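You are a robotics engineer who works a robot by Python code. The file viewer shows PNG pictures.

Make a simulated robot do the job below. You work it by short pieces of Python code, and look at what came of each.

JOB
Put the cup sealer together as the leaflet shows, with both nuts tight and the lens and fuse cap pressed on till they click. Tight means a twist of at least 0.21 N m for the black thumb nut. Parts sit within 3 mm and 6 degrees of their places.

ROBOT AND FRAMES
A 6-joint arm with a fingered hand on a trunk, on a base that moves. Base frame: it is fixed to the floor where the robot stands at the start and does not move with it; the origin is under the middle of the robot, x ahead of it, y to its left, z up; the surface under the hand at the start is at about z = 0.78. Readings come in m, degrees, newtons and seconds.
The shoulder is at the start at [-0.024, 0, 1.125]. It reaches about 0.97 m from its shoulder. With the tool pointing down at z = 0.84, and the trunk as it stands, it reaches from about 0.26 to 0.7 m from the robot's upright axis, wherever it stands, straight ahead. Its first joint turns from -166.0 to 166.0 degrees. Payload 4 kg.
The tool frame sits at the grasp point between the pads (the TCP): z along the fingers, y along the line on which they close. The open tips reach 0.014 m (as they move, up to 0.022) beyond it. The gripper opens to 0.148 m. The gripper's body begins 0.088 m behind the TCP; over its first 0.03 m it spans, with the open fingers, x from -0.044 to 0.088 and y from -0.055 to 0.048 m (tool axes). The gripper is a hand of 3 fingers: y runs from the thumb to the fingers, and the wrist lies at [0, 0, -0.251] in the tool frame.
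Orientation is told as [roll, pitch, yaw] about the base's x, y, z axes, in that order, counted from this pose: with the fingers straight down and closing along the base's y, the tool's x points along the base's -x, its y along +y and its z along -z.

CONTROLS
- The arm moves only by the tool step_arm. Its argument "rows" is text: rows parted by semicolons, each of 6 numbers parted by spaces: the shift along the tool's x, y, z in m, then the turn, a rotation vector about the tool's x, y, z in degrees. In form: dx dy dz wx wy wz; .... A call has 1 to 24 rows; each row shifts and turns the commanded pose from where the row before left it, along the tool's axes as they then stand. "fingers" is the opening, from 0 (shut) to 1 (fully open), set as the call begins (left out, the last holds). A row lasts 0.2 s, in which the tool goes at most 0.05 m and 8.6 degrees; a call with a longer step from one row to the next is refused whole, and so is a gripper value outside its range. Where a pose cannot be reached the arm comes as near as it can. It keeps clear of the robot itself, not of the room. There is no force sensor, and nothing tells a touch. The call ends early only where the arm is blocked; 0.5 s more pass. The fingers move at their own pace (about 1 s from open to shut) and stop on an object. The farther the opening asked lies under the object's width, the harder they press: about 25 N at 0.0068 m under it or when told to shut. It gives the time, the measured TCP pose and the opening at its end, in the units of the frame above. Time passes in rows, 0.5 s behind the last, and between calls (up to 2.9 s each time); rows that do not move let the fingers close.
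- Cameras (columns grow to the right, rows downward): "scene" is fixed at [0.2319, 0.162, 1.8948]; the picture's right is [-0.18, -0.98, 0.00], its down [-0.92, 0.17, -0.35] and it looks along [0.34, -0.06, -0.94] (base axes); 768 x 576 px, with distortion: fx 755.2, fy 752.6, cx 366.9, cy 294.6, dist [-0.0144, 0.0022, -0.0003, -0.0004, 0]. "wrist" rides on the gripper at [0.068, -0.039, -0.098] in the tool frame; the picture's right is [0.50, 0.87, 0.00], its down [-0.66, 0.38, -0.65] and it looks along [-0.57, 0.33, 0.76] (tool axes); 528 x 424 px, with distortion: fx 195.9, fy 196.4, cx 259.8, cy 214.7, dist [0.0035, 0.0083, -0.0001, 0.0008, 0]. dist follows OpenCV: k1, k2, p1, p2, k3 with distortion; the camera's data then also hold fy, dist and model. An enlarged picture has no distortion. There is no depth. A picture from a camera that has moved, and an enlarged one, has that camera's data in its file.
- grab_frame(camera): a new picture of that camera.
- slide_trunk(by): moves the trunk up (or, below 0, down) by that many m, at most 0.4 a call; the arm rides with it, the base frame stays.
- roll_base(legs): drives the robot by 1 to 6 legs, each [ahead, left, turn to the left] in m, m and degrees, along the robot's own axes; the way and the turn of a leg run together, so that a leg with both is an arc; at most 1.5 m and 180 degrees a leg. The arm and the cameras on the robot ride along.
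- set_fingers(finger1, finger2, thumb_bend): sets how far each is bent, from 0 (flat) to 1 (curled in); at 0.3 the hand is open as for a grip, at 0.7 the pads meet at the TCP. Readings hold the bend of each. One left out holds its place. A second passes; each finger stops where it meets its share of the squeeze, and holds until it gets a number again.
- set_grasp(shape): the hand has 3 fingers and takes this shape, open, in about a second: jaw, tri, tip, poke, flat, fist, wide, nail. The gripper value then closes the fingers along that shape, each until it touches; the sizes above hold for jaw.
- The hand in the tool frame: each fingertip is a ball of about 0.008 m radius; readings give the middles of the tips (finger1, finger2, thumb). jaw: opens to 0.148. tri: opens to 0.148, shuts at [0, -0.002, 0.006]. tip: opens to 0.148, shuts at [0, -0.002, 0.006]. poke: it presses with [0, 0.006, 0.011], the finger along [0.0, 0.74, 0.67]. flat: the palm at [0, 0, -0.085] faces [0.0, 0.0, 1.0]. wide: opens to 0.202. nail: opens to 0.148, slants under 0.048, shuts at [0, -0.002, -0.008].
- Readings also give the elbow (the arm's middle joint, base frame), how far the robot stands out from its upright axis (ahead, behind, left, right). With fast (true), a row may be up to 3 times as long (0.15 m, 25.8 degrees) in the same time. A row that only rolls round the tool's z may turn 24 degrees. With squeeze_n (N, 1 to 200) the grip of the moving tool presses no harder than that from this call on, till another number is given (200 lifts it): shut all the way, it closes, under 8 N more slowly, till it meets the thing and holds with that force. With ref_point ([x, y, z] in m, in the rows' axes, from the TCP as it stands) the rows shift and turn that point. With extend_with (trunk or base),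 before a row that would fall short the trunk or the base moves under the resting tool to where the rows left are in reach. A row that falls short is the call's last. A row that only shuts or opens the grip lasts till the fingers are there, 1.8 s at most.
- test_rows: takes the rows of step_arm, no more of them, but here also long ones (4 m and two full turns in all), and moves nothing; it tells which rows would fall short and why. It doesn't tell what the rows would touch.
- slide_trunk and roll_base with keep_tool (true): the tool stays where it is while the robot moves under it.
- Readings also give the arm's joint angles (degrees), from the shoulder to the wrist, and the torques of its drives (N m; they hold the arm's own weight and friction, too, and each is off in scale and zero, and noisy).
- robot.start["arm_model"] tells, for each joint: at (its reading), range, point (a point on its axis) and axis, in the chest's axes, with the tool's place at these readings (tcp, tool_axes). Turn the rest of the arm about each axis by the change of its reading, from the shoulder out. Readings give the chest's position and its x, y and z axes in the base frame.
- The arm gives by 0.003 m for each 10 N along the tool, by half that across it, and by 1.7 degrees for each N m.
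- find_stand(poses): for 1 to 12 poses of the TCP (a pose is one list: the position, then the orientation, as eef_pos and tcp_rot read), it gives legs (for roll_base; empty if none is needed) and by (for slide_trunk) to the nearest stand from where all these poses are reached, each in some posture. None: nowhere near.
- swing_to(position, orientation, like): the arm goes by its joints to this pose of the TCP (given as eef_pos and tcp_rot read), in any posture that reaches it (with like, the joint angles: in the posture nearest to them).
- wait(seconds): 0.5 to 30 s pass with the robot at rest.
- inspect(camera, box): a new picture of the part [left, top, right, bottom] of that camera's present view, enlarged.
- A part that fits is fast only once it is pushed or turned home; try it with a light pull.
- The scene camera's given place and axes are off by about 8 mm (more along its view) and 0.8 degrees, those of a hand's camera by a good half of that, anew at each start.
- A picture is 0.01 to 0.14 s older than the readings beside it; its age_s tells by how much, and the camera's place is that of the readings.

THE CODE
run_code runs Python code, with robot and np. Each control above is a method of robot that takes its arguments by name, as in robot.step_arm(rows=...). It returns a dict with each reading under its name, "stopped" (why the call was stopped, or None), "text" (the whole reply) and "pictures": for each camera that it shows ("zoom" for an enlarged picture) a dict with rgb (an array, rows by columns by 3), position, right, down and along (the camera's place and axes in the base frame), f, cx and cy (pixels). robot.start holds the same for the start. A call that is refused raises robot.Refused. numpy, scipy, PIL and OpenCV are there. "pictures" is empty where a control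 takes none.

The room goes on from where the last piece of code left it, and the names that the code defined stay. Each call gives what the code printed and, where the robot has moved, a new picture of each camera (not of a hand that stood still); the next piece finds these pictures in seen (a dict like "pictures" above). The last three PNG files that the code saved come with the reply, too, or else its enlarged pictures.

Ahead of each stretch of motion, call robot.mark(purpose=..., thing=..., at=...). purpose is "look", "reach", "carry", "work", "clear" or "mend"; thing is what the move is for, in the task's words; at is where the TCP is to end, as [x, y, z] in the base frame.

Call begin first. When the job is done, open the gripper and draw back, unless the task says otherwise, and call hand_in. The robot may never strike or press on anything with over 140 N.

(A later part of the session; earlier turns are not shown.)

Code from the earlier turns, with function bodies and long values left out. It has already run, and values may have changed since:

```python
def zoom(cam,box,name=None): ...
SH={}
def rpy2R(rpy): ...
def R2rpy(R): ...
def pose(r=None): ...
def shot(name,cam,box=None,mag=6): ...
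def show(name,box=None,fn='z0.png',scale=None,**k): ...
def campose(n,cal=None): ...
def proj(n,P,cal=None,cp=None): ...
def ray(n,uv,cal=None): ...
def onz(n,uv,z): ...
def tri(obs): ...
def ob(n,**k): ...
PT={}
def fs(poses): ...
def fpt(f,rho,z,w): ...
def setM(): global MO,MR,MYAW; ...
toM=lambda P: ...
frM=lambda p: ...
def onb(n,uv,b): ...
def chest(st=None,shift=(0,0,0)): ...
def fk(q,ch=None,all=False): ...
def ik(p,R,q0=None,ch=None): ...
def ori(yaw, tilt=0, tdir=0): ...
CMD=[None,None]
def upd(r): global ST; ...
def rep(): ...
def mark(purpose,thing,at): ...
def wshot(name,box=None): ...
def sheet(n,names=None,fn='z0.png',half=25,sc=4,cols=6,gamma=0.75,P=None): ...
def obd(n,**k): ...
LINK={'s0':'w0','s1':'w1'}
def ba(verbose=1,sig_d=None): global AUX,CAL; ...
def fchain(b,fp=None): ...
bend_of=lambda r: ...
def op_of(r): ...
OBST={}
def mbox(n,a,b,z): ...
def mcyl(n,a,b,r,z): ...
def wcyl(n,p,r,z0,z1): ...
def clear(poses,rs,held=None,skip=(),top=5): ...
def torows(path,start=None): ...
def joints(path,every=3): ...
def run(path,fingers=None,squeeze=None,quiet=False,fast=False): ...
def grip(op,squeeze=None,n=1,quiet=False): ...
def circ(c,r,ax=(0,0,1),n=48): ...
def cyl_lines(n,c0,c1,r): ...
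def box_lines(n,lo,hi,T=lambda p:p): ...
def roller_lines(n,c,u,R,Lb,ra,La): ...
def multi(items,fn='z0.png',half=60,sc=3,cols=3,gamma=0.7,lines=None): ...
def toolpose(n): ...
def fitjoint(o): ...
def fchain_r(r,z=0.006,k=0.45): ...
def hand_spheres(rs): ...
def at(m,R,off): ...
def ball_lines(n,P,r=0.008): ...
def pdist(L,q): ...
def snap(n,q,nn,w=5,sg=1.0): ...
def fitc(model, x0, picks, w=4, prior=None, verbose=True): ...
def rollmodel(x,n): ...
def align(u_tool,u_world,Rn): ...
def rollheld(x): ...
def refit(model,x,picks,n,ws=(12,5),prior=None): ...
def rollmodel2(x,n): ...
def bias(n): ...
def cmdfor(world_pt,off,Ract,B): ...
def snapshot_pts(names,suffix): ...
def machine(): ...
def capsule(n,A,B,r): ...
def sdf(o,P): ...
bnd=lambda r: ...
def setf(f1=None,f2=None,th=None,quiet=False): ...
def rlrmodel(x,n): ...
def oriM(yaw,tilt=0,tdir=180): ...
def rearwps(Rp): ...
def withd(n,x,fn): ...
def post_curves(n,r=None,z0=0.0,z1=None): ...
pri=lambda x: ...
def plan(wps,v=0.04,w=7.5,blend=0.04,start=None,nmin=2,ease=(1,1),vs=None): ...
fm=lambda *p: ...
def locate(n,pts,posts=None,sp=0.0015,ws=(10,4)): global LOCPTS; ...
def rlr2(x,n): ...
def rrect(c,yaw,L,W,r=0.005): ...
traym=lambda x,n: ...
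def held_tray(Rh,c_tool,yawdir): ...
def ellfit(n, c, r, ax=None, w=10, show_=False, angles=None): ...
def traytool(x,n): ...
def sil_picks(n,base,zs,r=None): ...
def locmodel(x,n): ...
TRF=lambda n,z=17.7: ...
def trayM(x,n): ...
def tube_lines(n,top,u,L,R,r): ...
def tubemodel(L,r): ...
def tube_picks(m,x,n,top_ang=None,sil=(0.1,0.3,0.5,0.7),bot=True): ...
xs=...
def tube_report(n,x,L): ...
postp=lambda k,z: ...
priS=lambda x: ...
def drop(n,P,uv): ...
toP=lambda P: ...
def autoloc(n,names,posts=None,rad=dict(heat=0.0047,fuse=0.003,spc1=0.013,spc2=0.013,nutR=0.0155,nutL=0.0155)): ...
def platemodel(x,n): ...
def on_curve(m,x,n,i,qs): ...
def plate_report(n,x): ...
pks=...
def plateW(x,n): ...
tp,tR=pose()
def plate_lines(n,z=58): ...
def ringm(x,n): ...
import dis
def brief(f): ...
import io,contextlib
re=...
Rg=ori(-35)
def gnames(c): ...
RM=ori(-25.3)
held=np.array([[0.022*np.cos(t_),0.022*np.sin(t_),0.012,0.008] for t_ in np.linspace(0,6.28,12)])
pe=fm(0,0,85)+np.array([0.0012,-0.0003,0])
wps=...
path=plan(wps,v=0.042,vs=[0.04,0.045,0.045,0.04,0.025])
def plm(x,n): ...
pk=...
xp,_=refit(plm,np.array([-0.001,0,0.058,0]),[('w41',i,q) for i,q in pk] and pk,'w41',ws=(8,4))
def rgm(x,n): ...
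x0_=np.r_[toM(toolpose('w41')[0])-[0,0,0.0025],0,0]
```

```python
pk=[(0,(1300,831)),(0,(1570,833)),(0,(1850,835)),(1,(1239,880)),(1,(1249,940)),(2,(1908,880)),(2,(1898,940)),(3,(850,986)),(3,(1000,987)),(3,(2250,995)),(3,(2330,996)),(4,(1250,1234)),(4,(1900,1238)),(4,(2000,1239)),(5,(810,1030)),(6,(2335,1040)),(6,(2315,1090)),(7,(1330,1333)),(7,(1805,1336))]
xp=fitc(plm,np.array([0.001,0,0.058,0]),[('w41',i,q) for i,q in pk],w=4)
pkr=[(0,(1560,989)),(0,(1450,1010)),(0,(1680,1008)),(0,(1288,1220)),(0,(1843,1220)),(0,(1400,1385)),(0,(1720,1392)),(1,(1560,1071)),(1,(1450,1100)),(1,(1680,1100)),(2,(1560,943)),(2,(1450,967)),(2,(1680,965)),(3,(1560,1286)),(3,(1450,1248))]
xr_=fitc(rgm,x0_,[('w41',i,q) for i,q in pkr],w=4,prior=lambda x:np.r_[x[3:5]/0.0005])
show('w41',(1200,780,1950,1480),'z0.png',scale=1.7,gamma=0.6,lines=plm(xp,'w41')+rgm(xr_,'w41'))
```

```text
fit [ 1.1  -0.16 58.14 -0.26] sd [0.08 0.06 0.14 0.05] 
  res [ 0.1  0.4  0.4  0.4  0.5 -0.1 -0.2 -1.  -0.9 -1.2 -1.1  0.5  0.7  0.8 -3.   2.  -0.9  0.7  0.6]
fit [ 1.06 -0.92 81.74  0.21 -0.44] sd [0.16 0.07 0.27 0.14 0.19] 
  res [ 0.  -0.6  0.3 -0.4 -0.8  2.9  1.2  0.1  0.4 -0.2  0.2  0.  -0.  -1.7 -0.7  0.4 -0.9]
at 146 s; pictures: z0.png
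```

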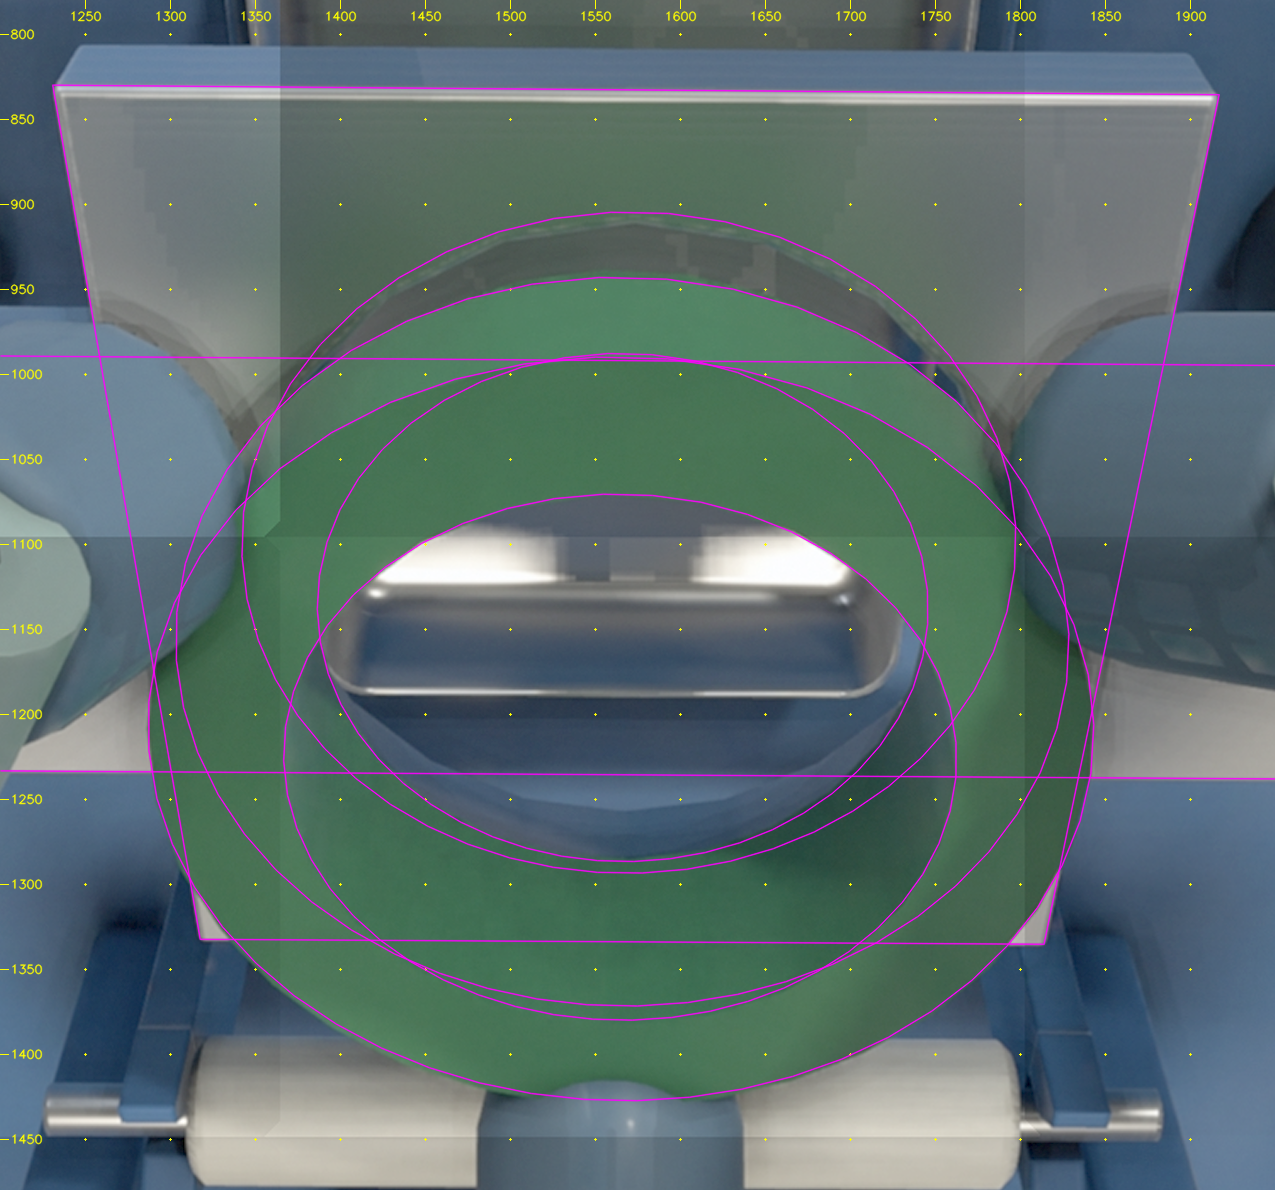

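```python
p1=CMD[0]+MR@np.array([0,0.0008,-0.004]); p2=p1+[0,0,-0.0082]
run(plan([(p1,RM,0.002),(p2,RM)],v=0.005))
wshot('w42',box=(130,60,400,330))
x1_=xr_+np.array([0,0.0008,-0.0122,0,0])
show('w42',(1200,780,1950,1480),'z0.png',scale=1.5,gamma=0.6,lines=plm(xp,'w42')+rgm(x1_,'w42'))
```

```text
t=147.4 p=[0.4816 0.0996 0.8732] rot=[0.0, -0.1, -25.3] gap=0.0548 bend=[0.56, 0.55, 0.55] stop=None
   err mm=[-1.9 -0.   0.3] deg=[-0.04 -0.09  0.  ]
   q=[-13.4, 27.0, 0.0, 118.1, -4.0, 27.5, -47.9] tq=[0.44, -16.87, -0.44, -4.01, -0.15, -0.13, -0.25]
   tips=[[0.0301, 0.0174, 0.0052], [-0.0311, 0.0164, 0.0056], [-0.0001, -0.0346, 0.0054]] chest=[0.0275, -0.0013, 1.1299]
w42 mount as told [ 0.0692 -0.0389 -0.0965] [-0.07 -0.06 -0.01]
at 147 s; pictures: scene, wrist, z0.png
```

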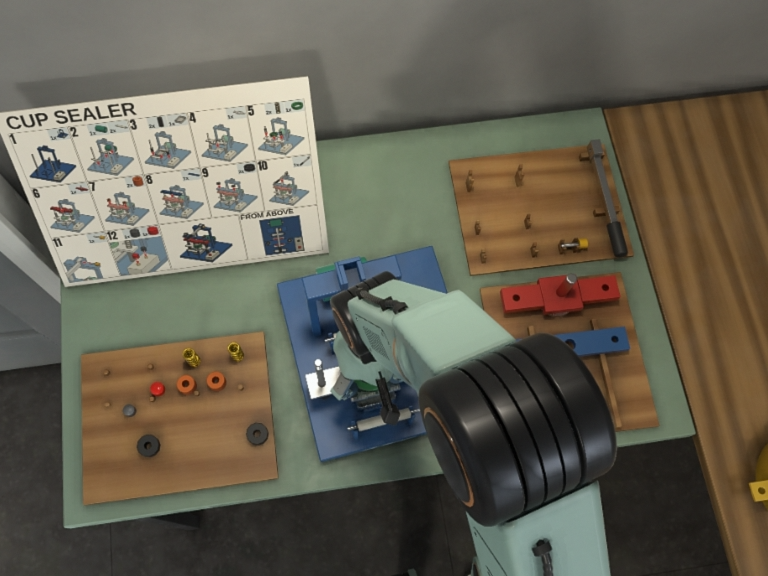

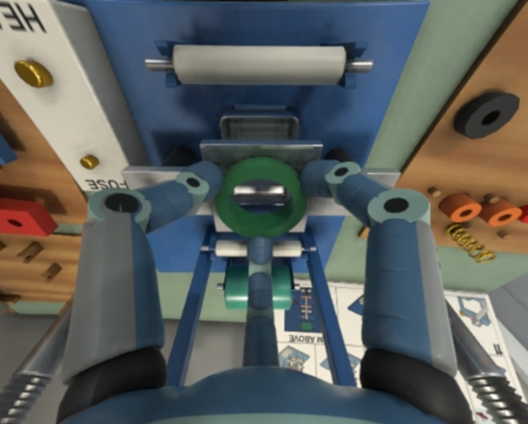

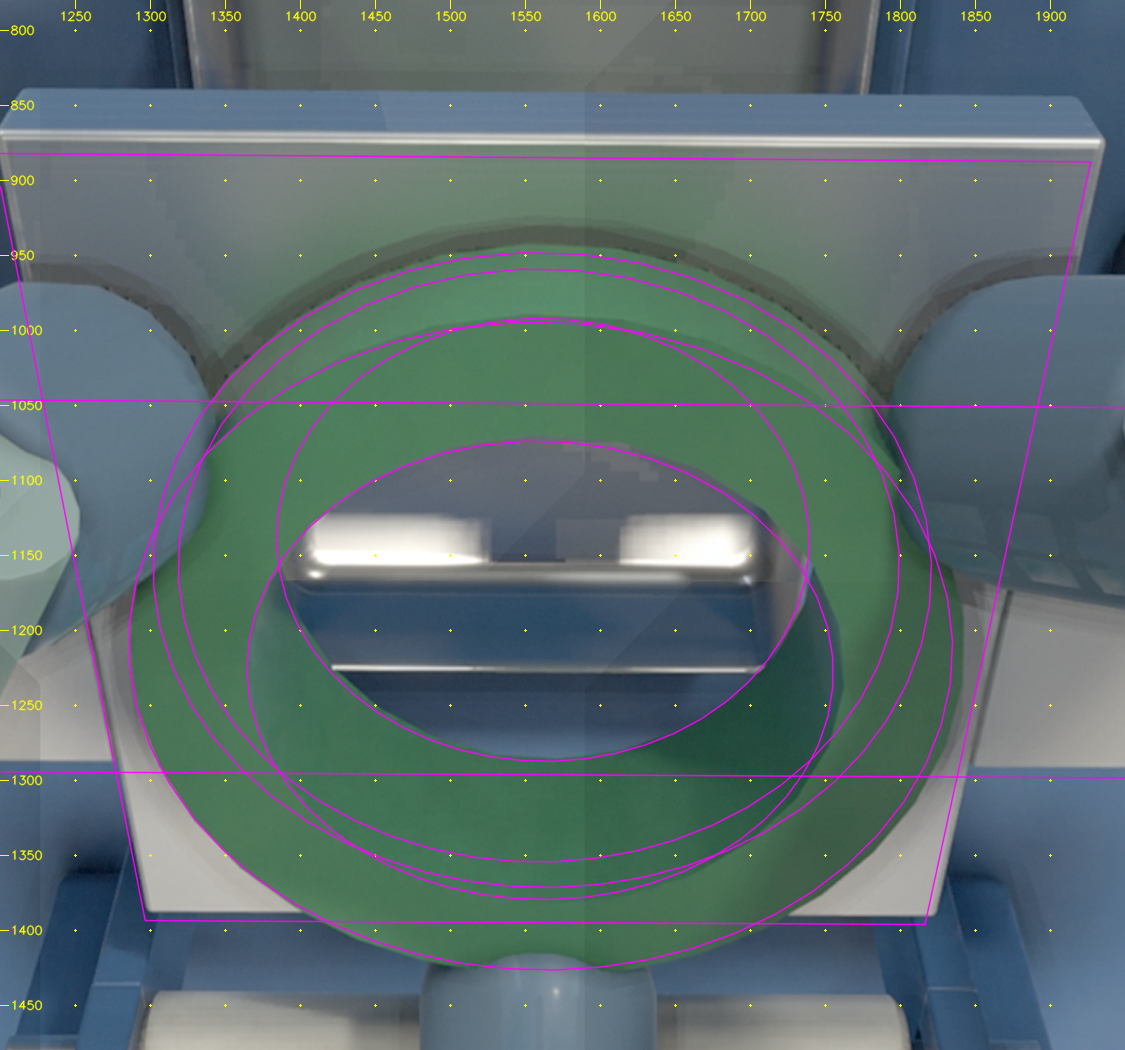

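```python
pu=CMD[0]+[0,0,0.045]
mark('clear','green ring',pu)
run([tuple(CMD)]*2+plan([(pu,RM)],v=0.025),fingers=op_of(0.043))
wshot('w43')
x1_=np.array([0,0,0.0678,0,0])
show('w43',(1100,680,2050,1480),'z0.png',scale=1.3,gamma=0.6,lines=plm(np.array([0,0,0.058,0]),'w43')+rgm(x1_,'w43'))
```

```text
t=149.7 p=[0.4834 0.0991 0.9174] rot=[0.0, -0.2, -25.3] gap=0.0701 bend=[0.51, 0.51, 0.51] stop=None
   err mm=[-0.1 -0.5 -0.5] deg=[-0.09 -0.18  0.  ]
   q=[-13.4, 21.4, 0.0, 117.7, -3.4, 33.5, -48.7] tq=[-0.31, -16.32, -0.51, -5.09, -0.15, 0.02, -0.17]
   tips=[[0.0375, 0.0232, 0.0058], [-0.0374, 0.0217, 0.0057], [0.0002, -0.0426, 0.0061]] chest=[0.0274, -0.0012, 1.1299]
w43 mount as told [ 0.0694 -0.0407 -0.0978] [-0.08  0.12 -0.03]
at 150 s; pictures: scene, wrist, z0.png
```

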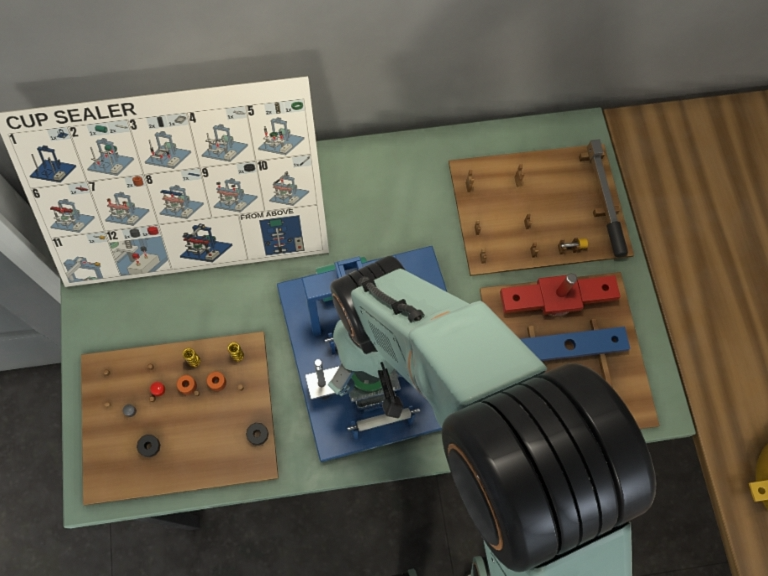

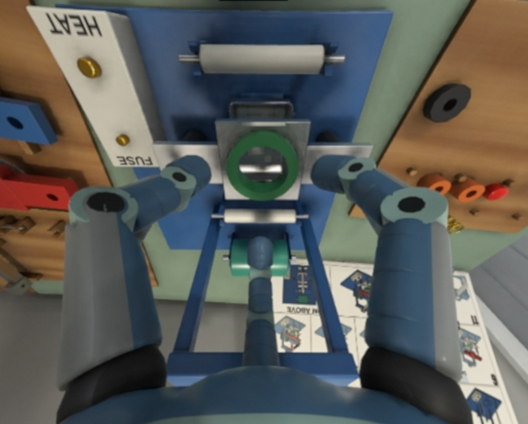

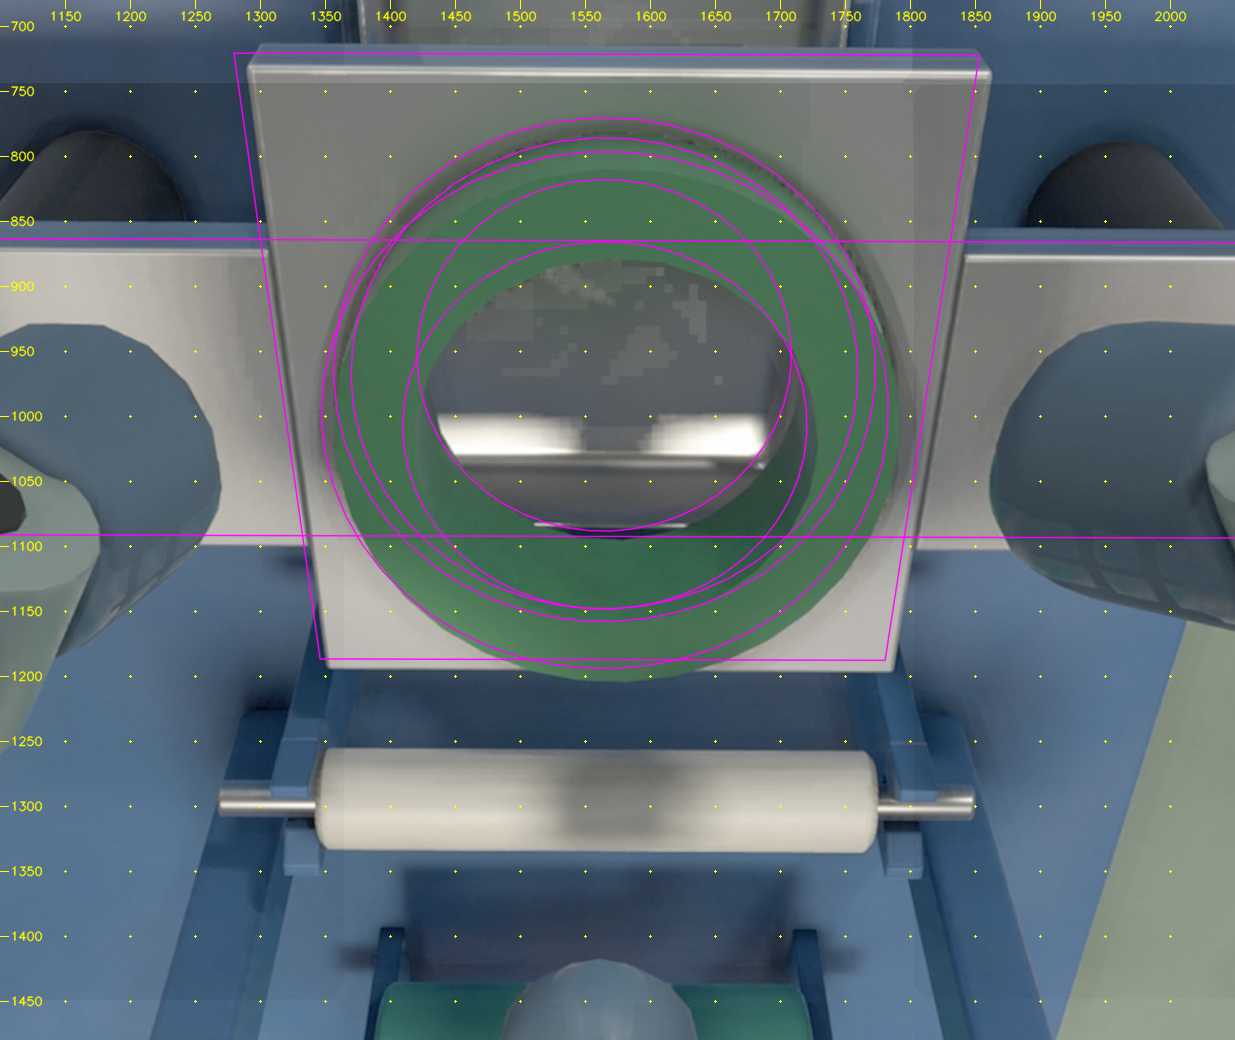

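```python
mcyl('ring',0,0,30,(58,68))
sp=PT['sprL'].copy()
pg=sp+[0,0,-0.010+0.006]
wps=[(fm(-4,0,215),RM,0.035),(np.array([0.52,0.27,1.01]),RM,0.09),(pg+[0,0,0.09],RM,0.05),(pg+[0,0,0.034],RM)]
path=plan(wps,v=0.045)
print(len(path)); clear(path,0.036,top=6); clear(path,0.024,top=6); joints(path); clear([(pg,RM)],0.024)
```

```text
12
clear: [('beam', np.float64(13.9), 'f20', 0), ('clevis', np.float64(14.6), 'f20', 0), ('postL', np.float64(20.4), 'f11', 0), ('postR', np.float64(20.7), 'th1', 0), ('sprL', np.float64(28.1), 'f22', 11), ('sprR', np.float64(28.9), 'th2', 11)]
clear: [('sprL', np.float64(20.5), 'f22', 11), ('beam', np.float64(21.2), 'f20', 0), ('postL', np.float64(21.3), 'f10', 0), ('postR', np.float64(21.8), 'th0', 0), ('clevis', np.float64(22.2), 'f20', 0), ('sprR', np.float64(34.9), 'th2', 11)]
12 rows; q end [-35.  49.  75.  -6.  50. -26.] min [-35.  12.  75.  -6.  36. -49.] max [-14.  49. 117.  -3.  55. -26.] maxstep [5. 6. 6. 1. 6. 5.] err 0.0
clear: [('sprL', np.float64(6.4), 'f22', 0), ('spc2', np.float64(12.4), 'f12', 0), ('spc1', np.float64(16.3), 'th2', 0), ('sprR', np.float64(17.4), 'th1', 0), ('table', np.float64(32.1), 'f12', 0)]
at 150 s; pictures: none, as the robot has not moved
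```

```python
mark('reach','spring',pg)
run(path,fingers=op_of(0.024))
wshot('w44')
show('w44',(1000,550,2100,1600),'z0.png',scale=1.1,gamma=0.7,lines=cyl_lines('w44',sp,sp-[0,0,0.0467],0.0085))
```

```text
t=152.5 p=[0.5618 0.3549 0.8669] rot=[-0.1, -0.1, -25.3] gap=0.0313 bend=[0.61, 0.61, 0.62] stop=None
   err mm=[0.5 0.3 1.4] deg=[-0.13 -0.05  0.  ]
   q=[-35.2, 48.5, 0.0, 75.4, -5.9, 50.0, -26.0] tq=[-0.93, -24.37, -0.4, -5.94, -0.06, -0.13, -0.26]
   tips=[[0.0204, 0.0117, 0.0061], [-0.0206, 0.0117, 0.006], [0.0001, -0.0242, 0.0061]] chest=[0.0275, -0.0011, 1.1299]
w44 mount as told [ 0.0693 -0.0409 -0.0978] [-0.05 -0.09 -0.17]
at 153 s; pictures: scene, wrist, z0.png
```

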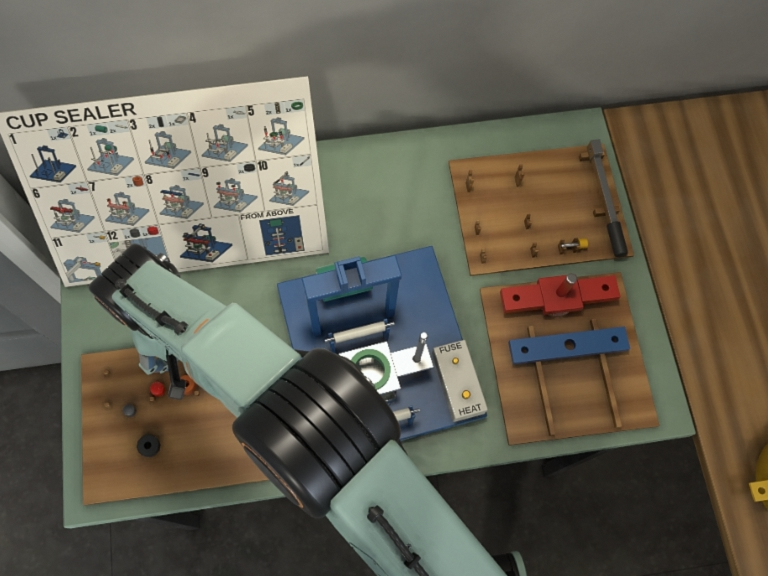

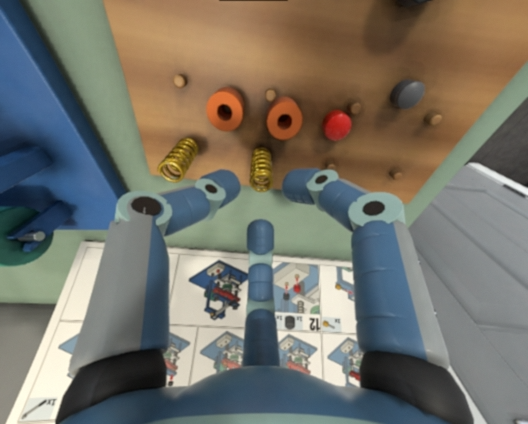

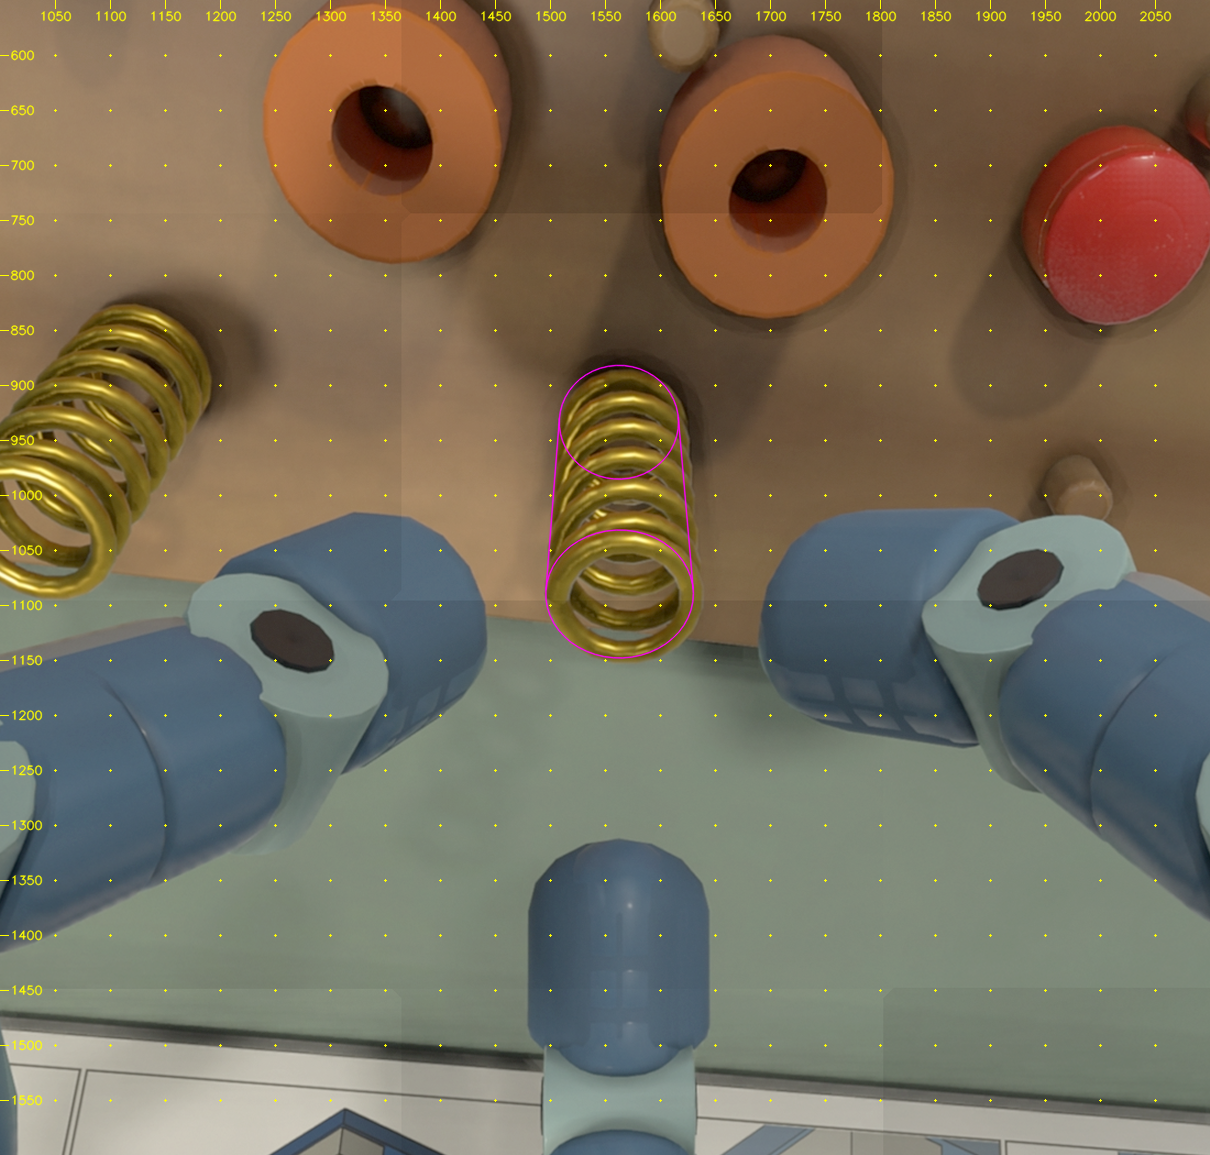

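```python
pg2=pg+np.array([0.0001,0.0007,0])
run(plan([(pg2,RM)],v=0.018),quiet=True)
grip(0,squeeze=8)
wshot('w45',box=(130,60,400,330))
show('w45',(1200,850,1950,1550),'z0.png',scale=1.4,gamma=0.7,lines=cyl_lines('w45',sp+[0.0003,0.0007,0],sp+[0.0003,0.0007,-0.0467],0.0088))
```

```text
t=155.0 p=[0.5614 0.356  0.8312] rot=[0.0, -0.2, -25.3] gap=0.0142 bend=[0.66, 0.67, 0.67] stop=None
   err mm=[-0.   0.7 -0.3] deg=[-0.09 -0.18  0.  ]
   q=[-35.1, 51.9, 0.0, 75.1, -6.2, 46.9, -25.7] tq=[-1.49, -24.01, -0.21, -6.03, -0.11, -0.07, -0.23]
   tips=[[0.0149, 0.0076, 0.0045], [-0.0129, 0.0068, 0.0061], [0.0004, -0.0128, 0.0052]] chest=[0.0274, -0.0012, 1.1299]
w45 mount as told [ 0.0701 -0.0404 -0.098 ] [ 0.1   0.04 -0.11]
at 155 s; pictures: scene, wrist, z0.png
```

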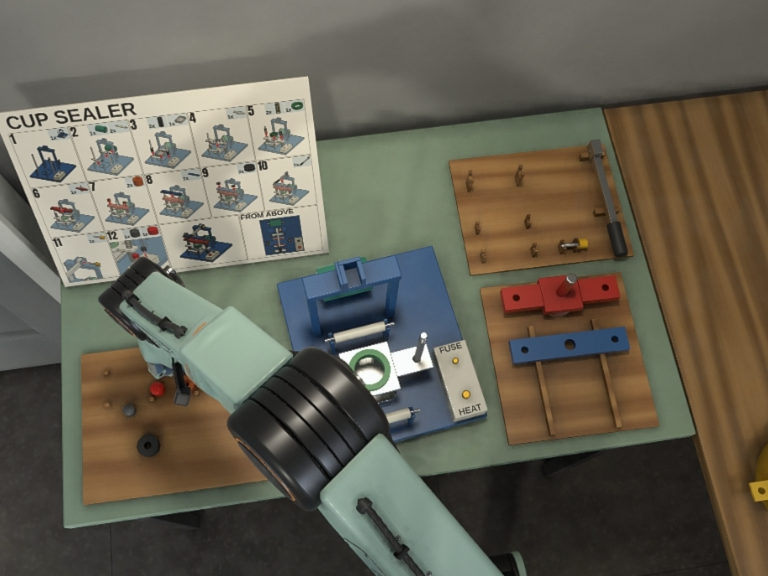

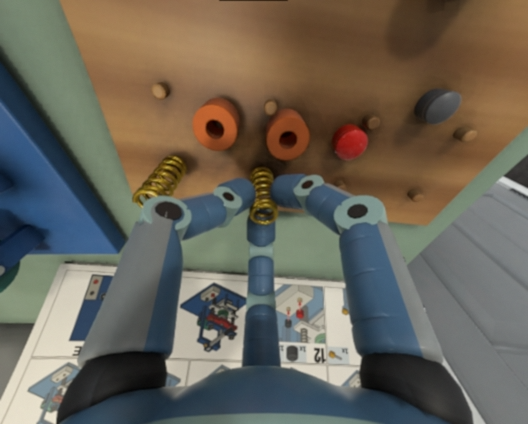

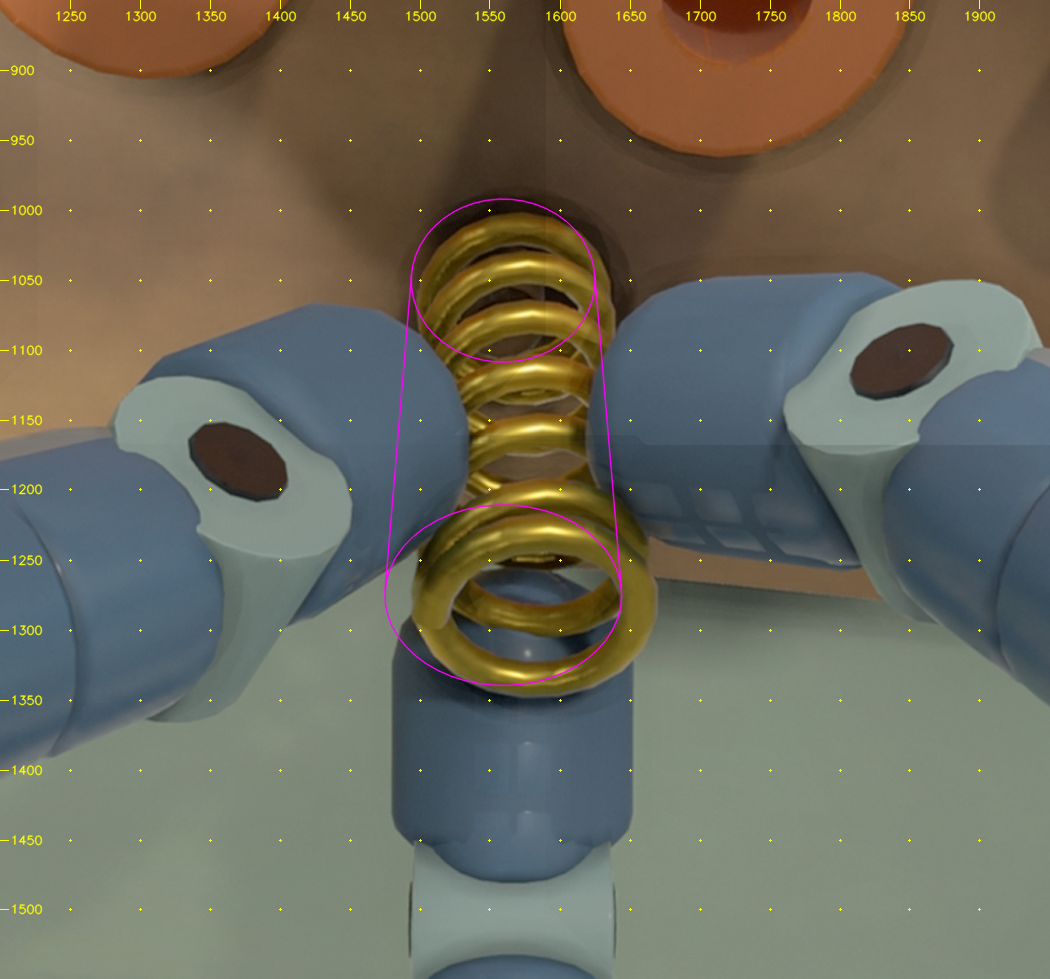

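```python
held=np.array([[0,0,z_,0.009] for z_ in (0.0,0.012,0.024,0.034)])
for k_ in ('sprL',): OBST.pop(k_,None)
pe=postp('postL',175.7+8+42.7)+np.array([0.0012,-0.0003-0.0012,0])
wps=[(CMD[0]+[0,0,0.022],RM,0.004),(CMD[0]+[0,0,0.10],RM,0.05),(np.array([0.505,0.235,1.06]),RM,0.05),(pe+[0,0,0.028],RM,0.02),(pe,RM)]
path=plan(wps,v=0.042,vs=[0.012,0.04,0.045,0.035,0.015])
print(len(path)); clear(path,0.015,held=held,top=5); joints(path)
mark('carry','spring',postp('postL',101))
run(path)
wshot('w46'); shot('s46','scene',box=(250,250,480,470)); LINK['s46']='w46'
show('w46',None,'z0.png',scale=0.45,gamma=0.7)
show('w46',(1250,650,1900,1450),'z1.png',scale=1.4,gamma=0.7)
```

```text
13
clear: [('postL', np.float64(7.9), 'held', 12), ('table', np.float64(8.3), 'held', 0), ('spc2', np.float64(16.6), 'held', 0), ('spc1', np.float64(24.8), 'th2', 0), ('sprR', np.float64(25.4), 'th1', 0)]
13 rows; q end [-23.  13. 110.  -4.  51. -39.] min [-36.  11.  75.  -6.  48. -40.] max [-23.  52. 110.  -4.  58. -26.] maxstep [3. 6. 6. 0. 3. 3.] err 0.0
t=157.9 p=[0.4777 0.1658 1.026 ] rot=[0.0, -0.1, -25.3] gap=0.0131 bend=[0.66, 0.67, 0.67] stop=None
   err mm=[-0.2 -1.6 -0.5] deg=[-0.04 -0.09  0.  ]
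   q=[-22.7, 12.3, 0.0, 109.9, -3.9, 50.8, -39.7] tq=[-0.71, -15.37, -0.44, -6.28, -0.17, -0.12, -0.18]
   tips=[[0.0149, 0.0076, 0.0045], [-0.0129, 0.0068, 0.0061], [-0.0005, -0.0126, 0.0064]] chest=[0.0275, -0.0013, 1.1299]
w46 mount as told [ 0.0711 -0.0403 -0.0987] [ 0.03  0.03 -0.02]
at 158 s; pictures: scene, wrist, z0.png, z1.png
```

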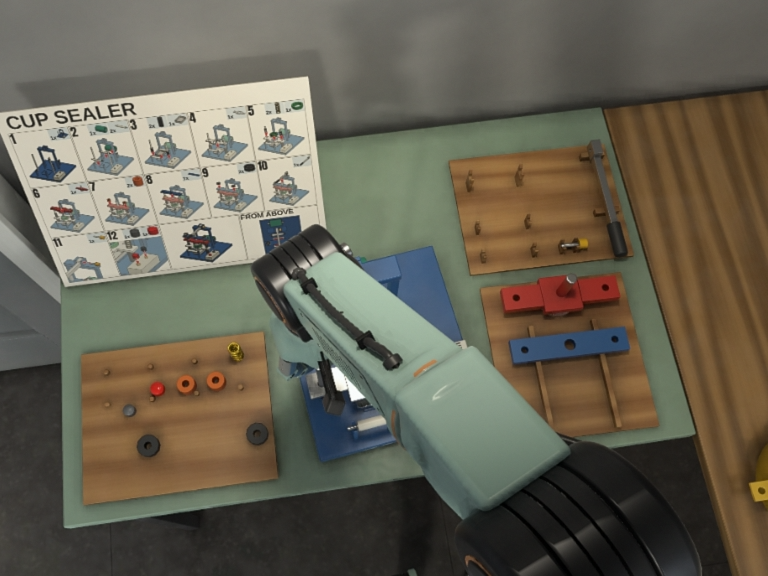

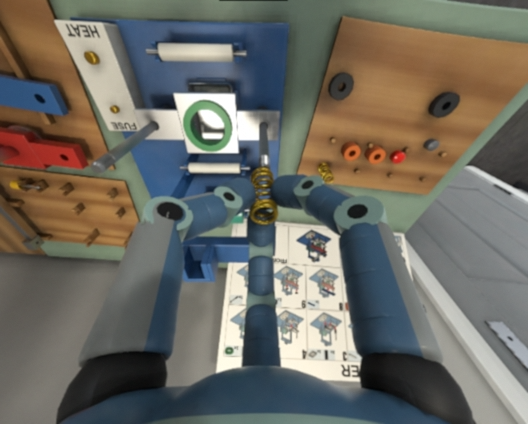

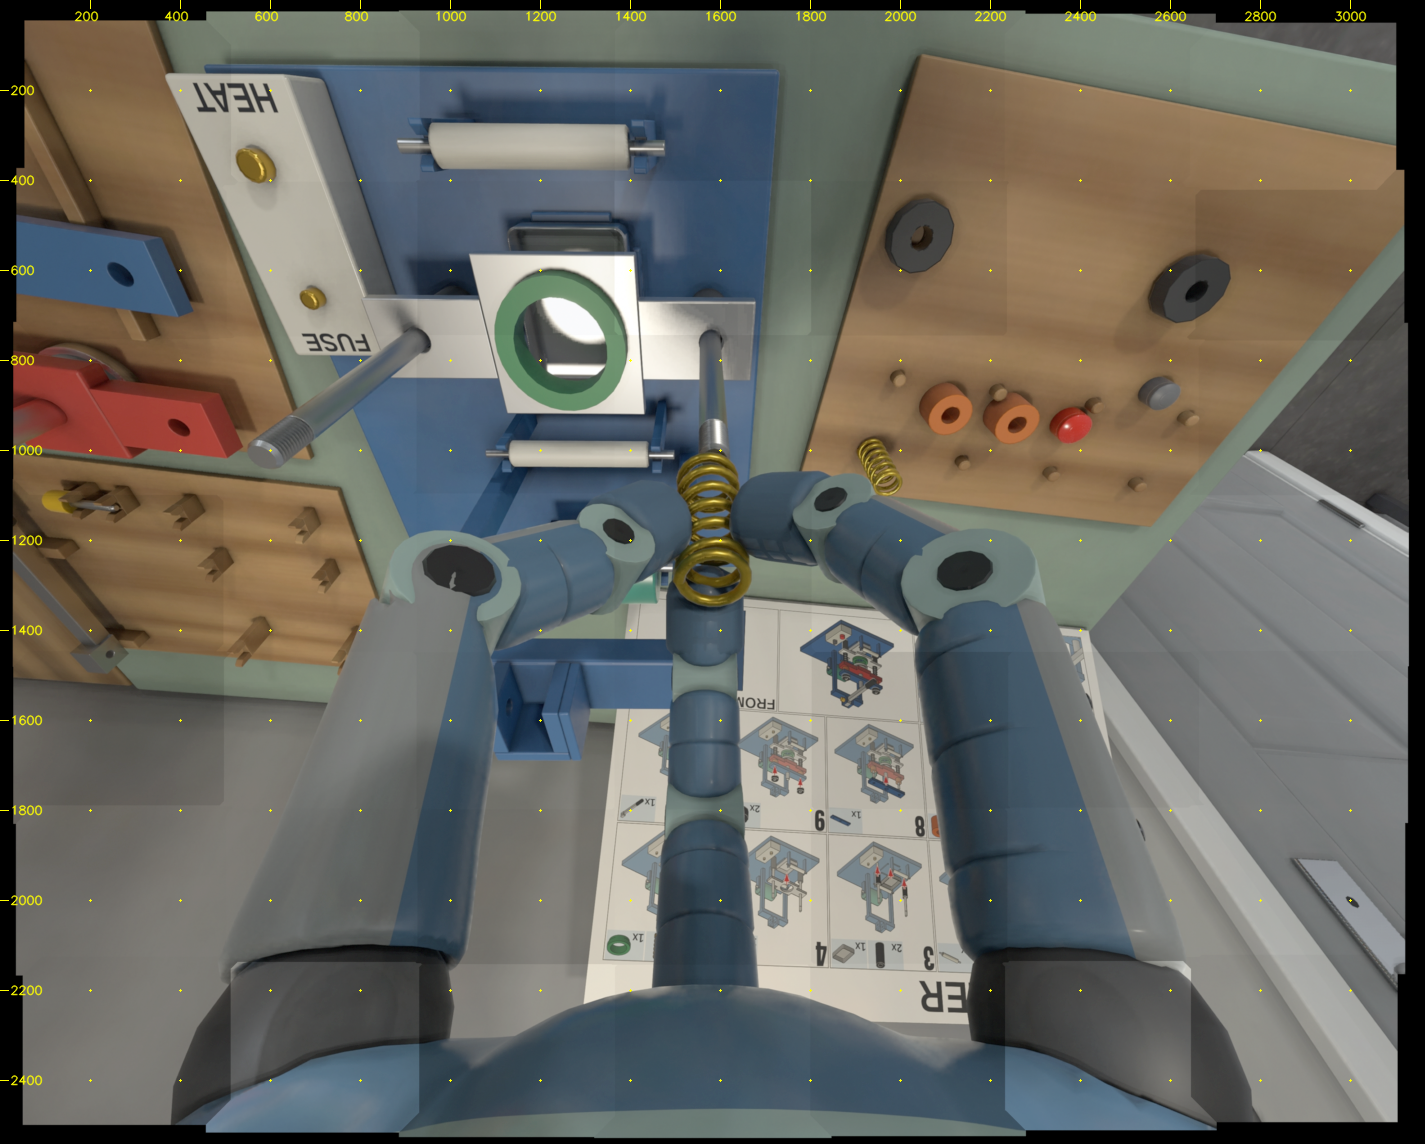

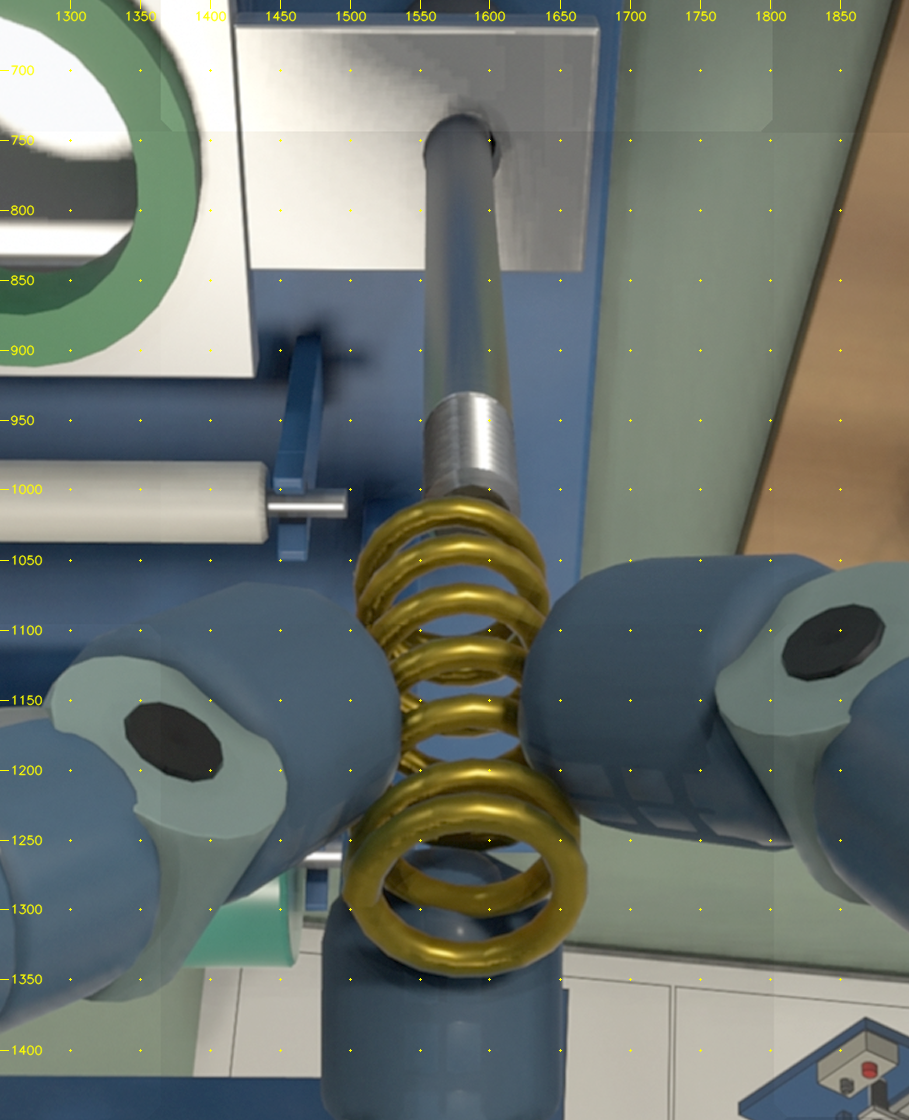

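```python
autoloc('w46',['spc1','spc2','nutR','nutL','fuse','heat'],posts=[[0.25,0.4,0.55,0.7,0.9],[0.3,0.45,0.6,0.75,0.9]])
def sprm(x,n):
    tp,tR=toolpose(n)
    top=np.array([x[0],x[1],x[2]]); bot=np.array([x[3],x[4],x[2]+x[6]]); u=(bot-top)/np.linalg.norm(bot-top)
    out=[]
    for c in (top,bot):
        cw=tp+tR@c; C,_=campose(n); P=circ(cw,x[5],tR@u,n=96)
        uv=proj(n,P); rad=x[7]*SH[n]['f']/np.linalg.norm(P-C,axis=1)
        t=np.gradient(uv,axis=0); t/=np.linalg.norm(t,axis=1)[:,None]; nn=np.c_[t[:,1],-t[:,0]]
        if np.sum((uv-uv.mean(0))*nn)<0: nn=-nn
        out+= [uv+nn*rad[:,None],uv-nn*rad[:,None]]
    return out
xs0=np.array([0.0005,0.0018,-0.003,0.0005,0.001,0.0077,0.0445,0.0012])
pks=[(0,(1497,1282)),(0,(1670,1282)),(0,(1585,1347)),(0,(1530,1331)),(0,(1640,1331)),(0,(1585,1216)),(0,(1530,1234)),(0,(1640,1232)),(1,(1585,1323)),(1,(1585,1241)),(1,(1646,1282)),(2,(1572,1007)),(2,(1525,1024)),(2,(1620,1024)),(2,(1503,1065)),(2,(1640,1065)),(3,(1572,1026))]
prs=lambda x:np.r_[(x[2]+x[6]-0.0415)/0.0005,(x[6]-0.0445)/0.0007]
xs=fitc(sprm,xs0,[('w46',i,q) for i,q in pks],w=4,prior=prs)
tp,tR=toolpose('w46')
print('bottom',toM(tp+tR@np.r_[xs[3:5],xs[2]+xs[6]+0.0012])*1e3,'top',toM(tp+tR@xs[:3])*1e3)
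show('w46',(1400,700,1750,1400),'z0.png',scale=1.7,gamma=0.7,lines=sprm(xs,'w46')+post_curves('w46'))
show('w46',(480,700,1020,1100),'z1.png',scale=1.7,gamma=0.7,lines=post_curves('w46'))
```

```text
Traceback (most recent call last):
  File "code121", line 2, in <module>
    autoloc('w46',['spc1','spc2','nutR','nutL','fuse','heat'],posts=[[0.25,0.4,0.55,0.7,0.9],[0.3,0.45,0.6,0.75,0.9]])
    ~~~~~~~^^^^^^^^^^^^^^^^^^^^^^^^^^^^^^^^^^^^^^^^^^^^^^^^^^^^^^^^^^^^^^^^^^^^^^^^^^^^^^^^^^^^^^^^^^^^^^^^^^^^^^^^^^^
  File "code91", line 4, in autoloc
    for a,uv in names.items(): pts.append((PT[a],uv))
                ^^^^^^^^^^^
AttributeError: 'list' object has no attribute 'items'
at 158 s; pictures: none, as the robot has not moved
```

```python
print(' '.join(re.findall(r'\((.*)\)',l)[0] for l in (lambda s:(dis.dis(ellfit,file=s),s.getvalue())[1])(io.StringIO()).splitlines() if '(' in l)[:1800])
print(' '.join(re.findall(r'\((.*)\)',l)[0] for l in (lambda s:(dis.dis(sil_picks,file=s),s.getvalue())[1])(io.StringIO()).splitlines() if '(' in l)[:1200])
print(' '.join(re.findall(r'\((.*)\)',l)[0] for l in (lambda s:(dis.dis(post_curves,file=s),s.getvalue())[1])(io.StringIO()).splitlines() if '(' in l)[:1200])
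sheet('w46',['spc1','spc2','nutR','nutL','fuse','heat','postR','barL','redL','b3nr','bsnl','lens'],'z0.png',half=50,sc=3,cols=4)
```

```text
c c <code object m at 0x7f5cf5c3ed30, file "code63", line 4> closure m np r_ c None 2 r x, angles to L1 angles to L2 range + NULL 0 48 3 idx w max + NULL 3 w 2 // 3 to L6 ww m x, n 0 L pk idx to L5 i pdist + NULL L, L i L, i 1 + + 2 / _, F nn pk append + NULL|self n 0 snap + NULL n, F nn ww to L4 fitc + NULL m, x pk 0 False ('w', 'verbose') x to L3 np array + NULL|self pk p to L9 p pdist + NULL m x, n 0 p 2 0 to L8 p res proj + NULL n np r_ x None 2 c 2 uv print + NULL n 'centre' uv round + NULL|self 1 'r' round + NULL x 2 1000.0 * 2 'med res' np median + NULL|self np abs + NULL|self res round + NULL|self 1 'max' np abs + NULL|self res max + NULL|self round + NULL|self 1 uv x, m x, n p proj + NULL nn circ + NULL np r_ x None 2 c 2 x 2
pk enumerate + NULL zs to L6 j, zz zz to L5 z post_curves + NULL n, r z 1000.0 / z 1000.0 / 0.001 + M (2, 3) to L4 s_, pk append + NULL|self base 4 j * + s_ + M 4 j * s_ + 0 to L3 to L2 to L1 pk
o ('postL', 'postR') to L4 k PT k copy + NULL|self t, t copy + NULL|self b MO 2 z0 + b 2 z1 to L2 MO 2 z1 + t 2 o cyl_lines + NULL n, b t, r to L3 POST_R += o to L1 o
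at 158 s; pictures: z0.png
```

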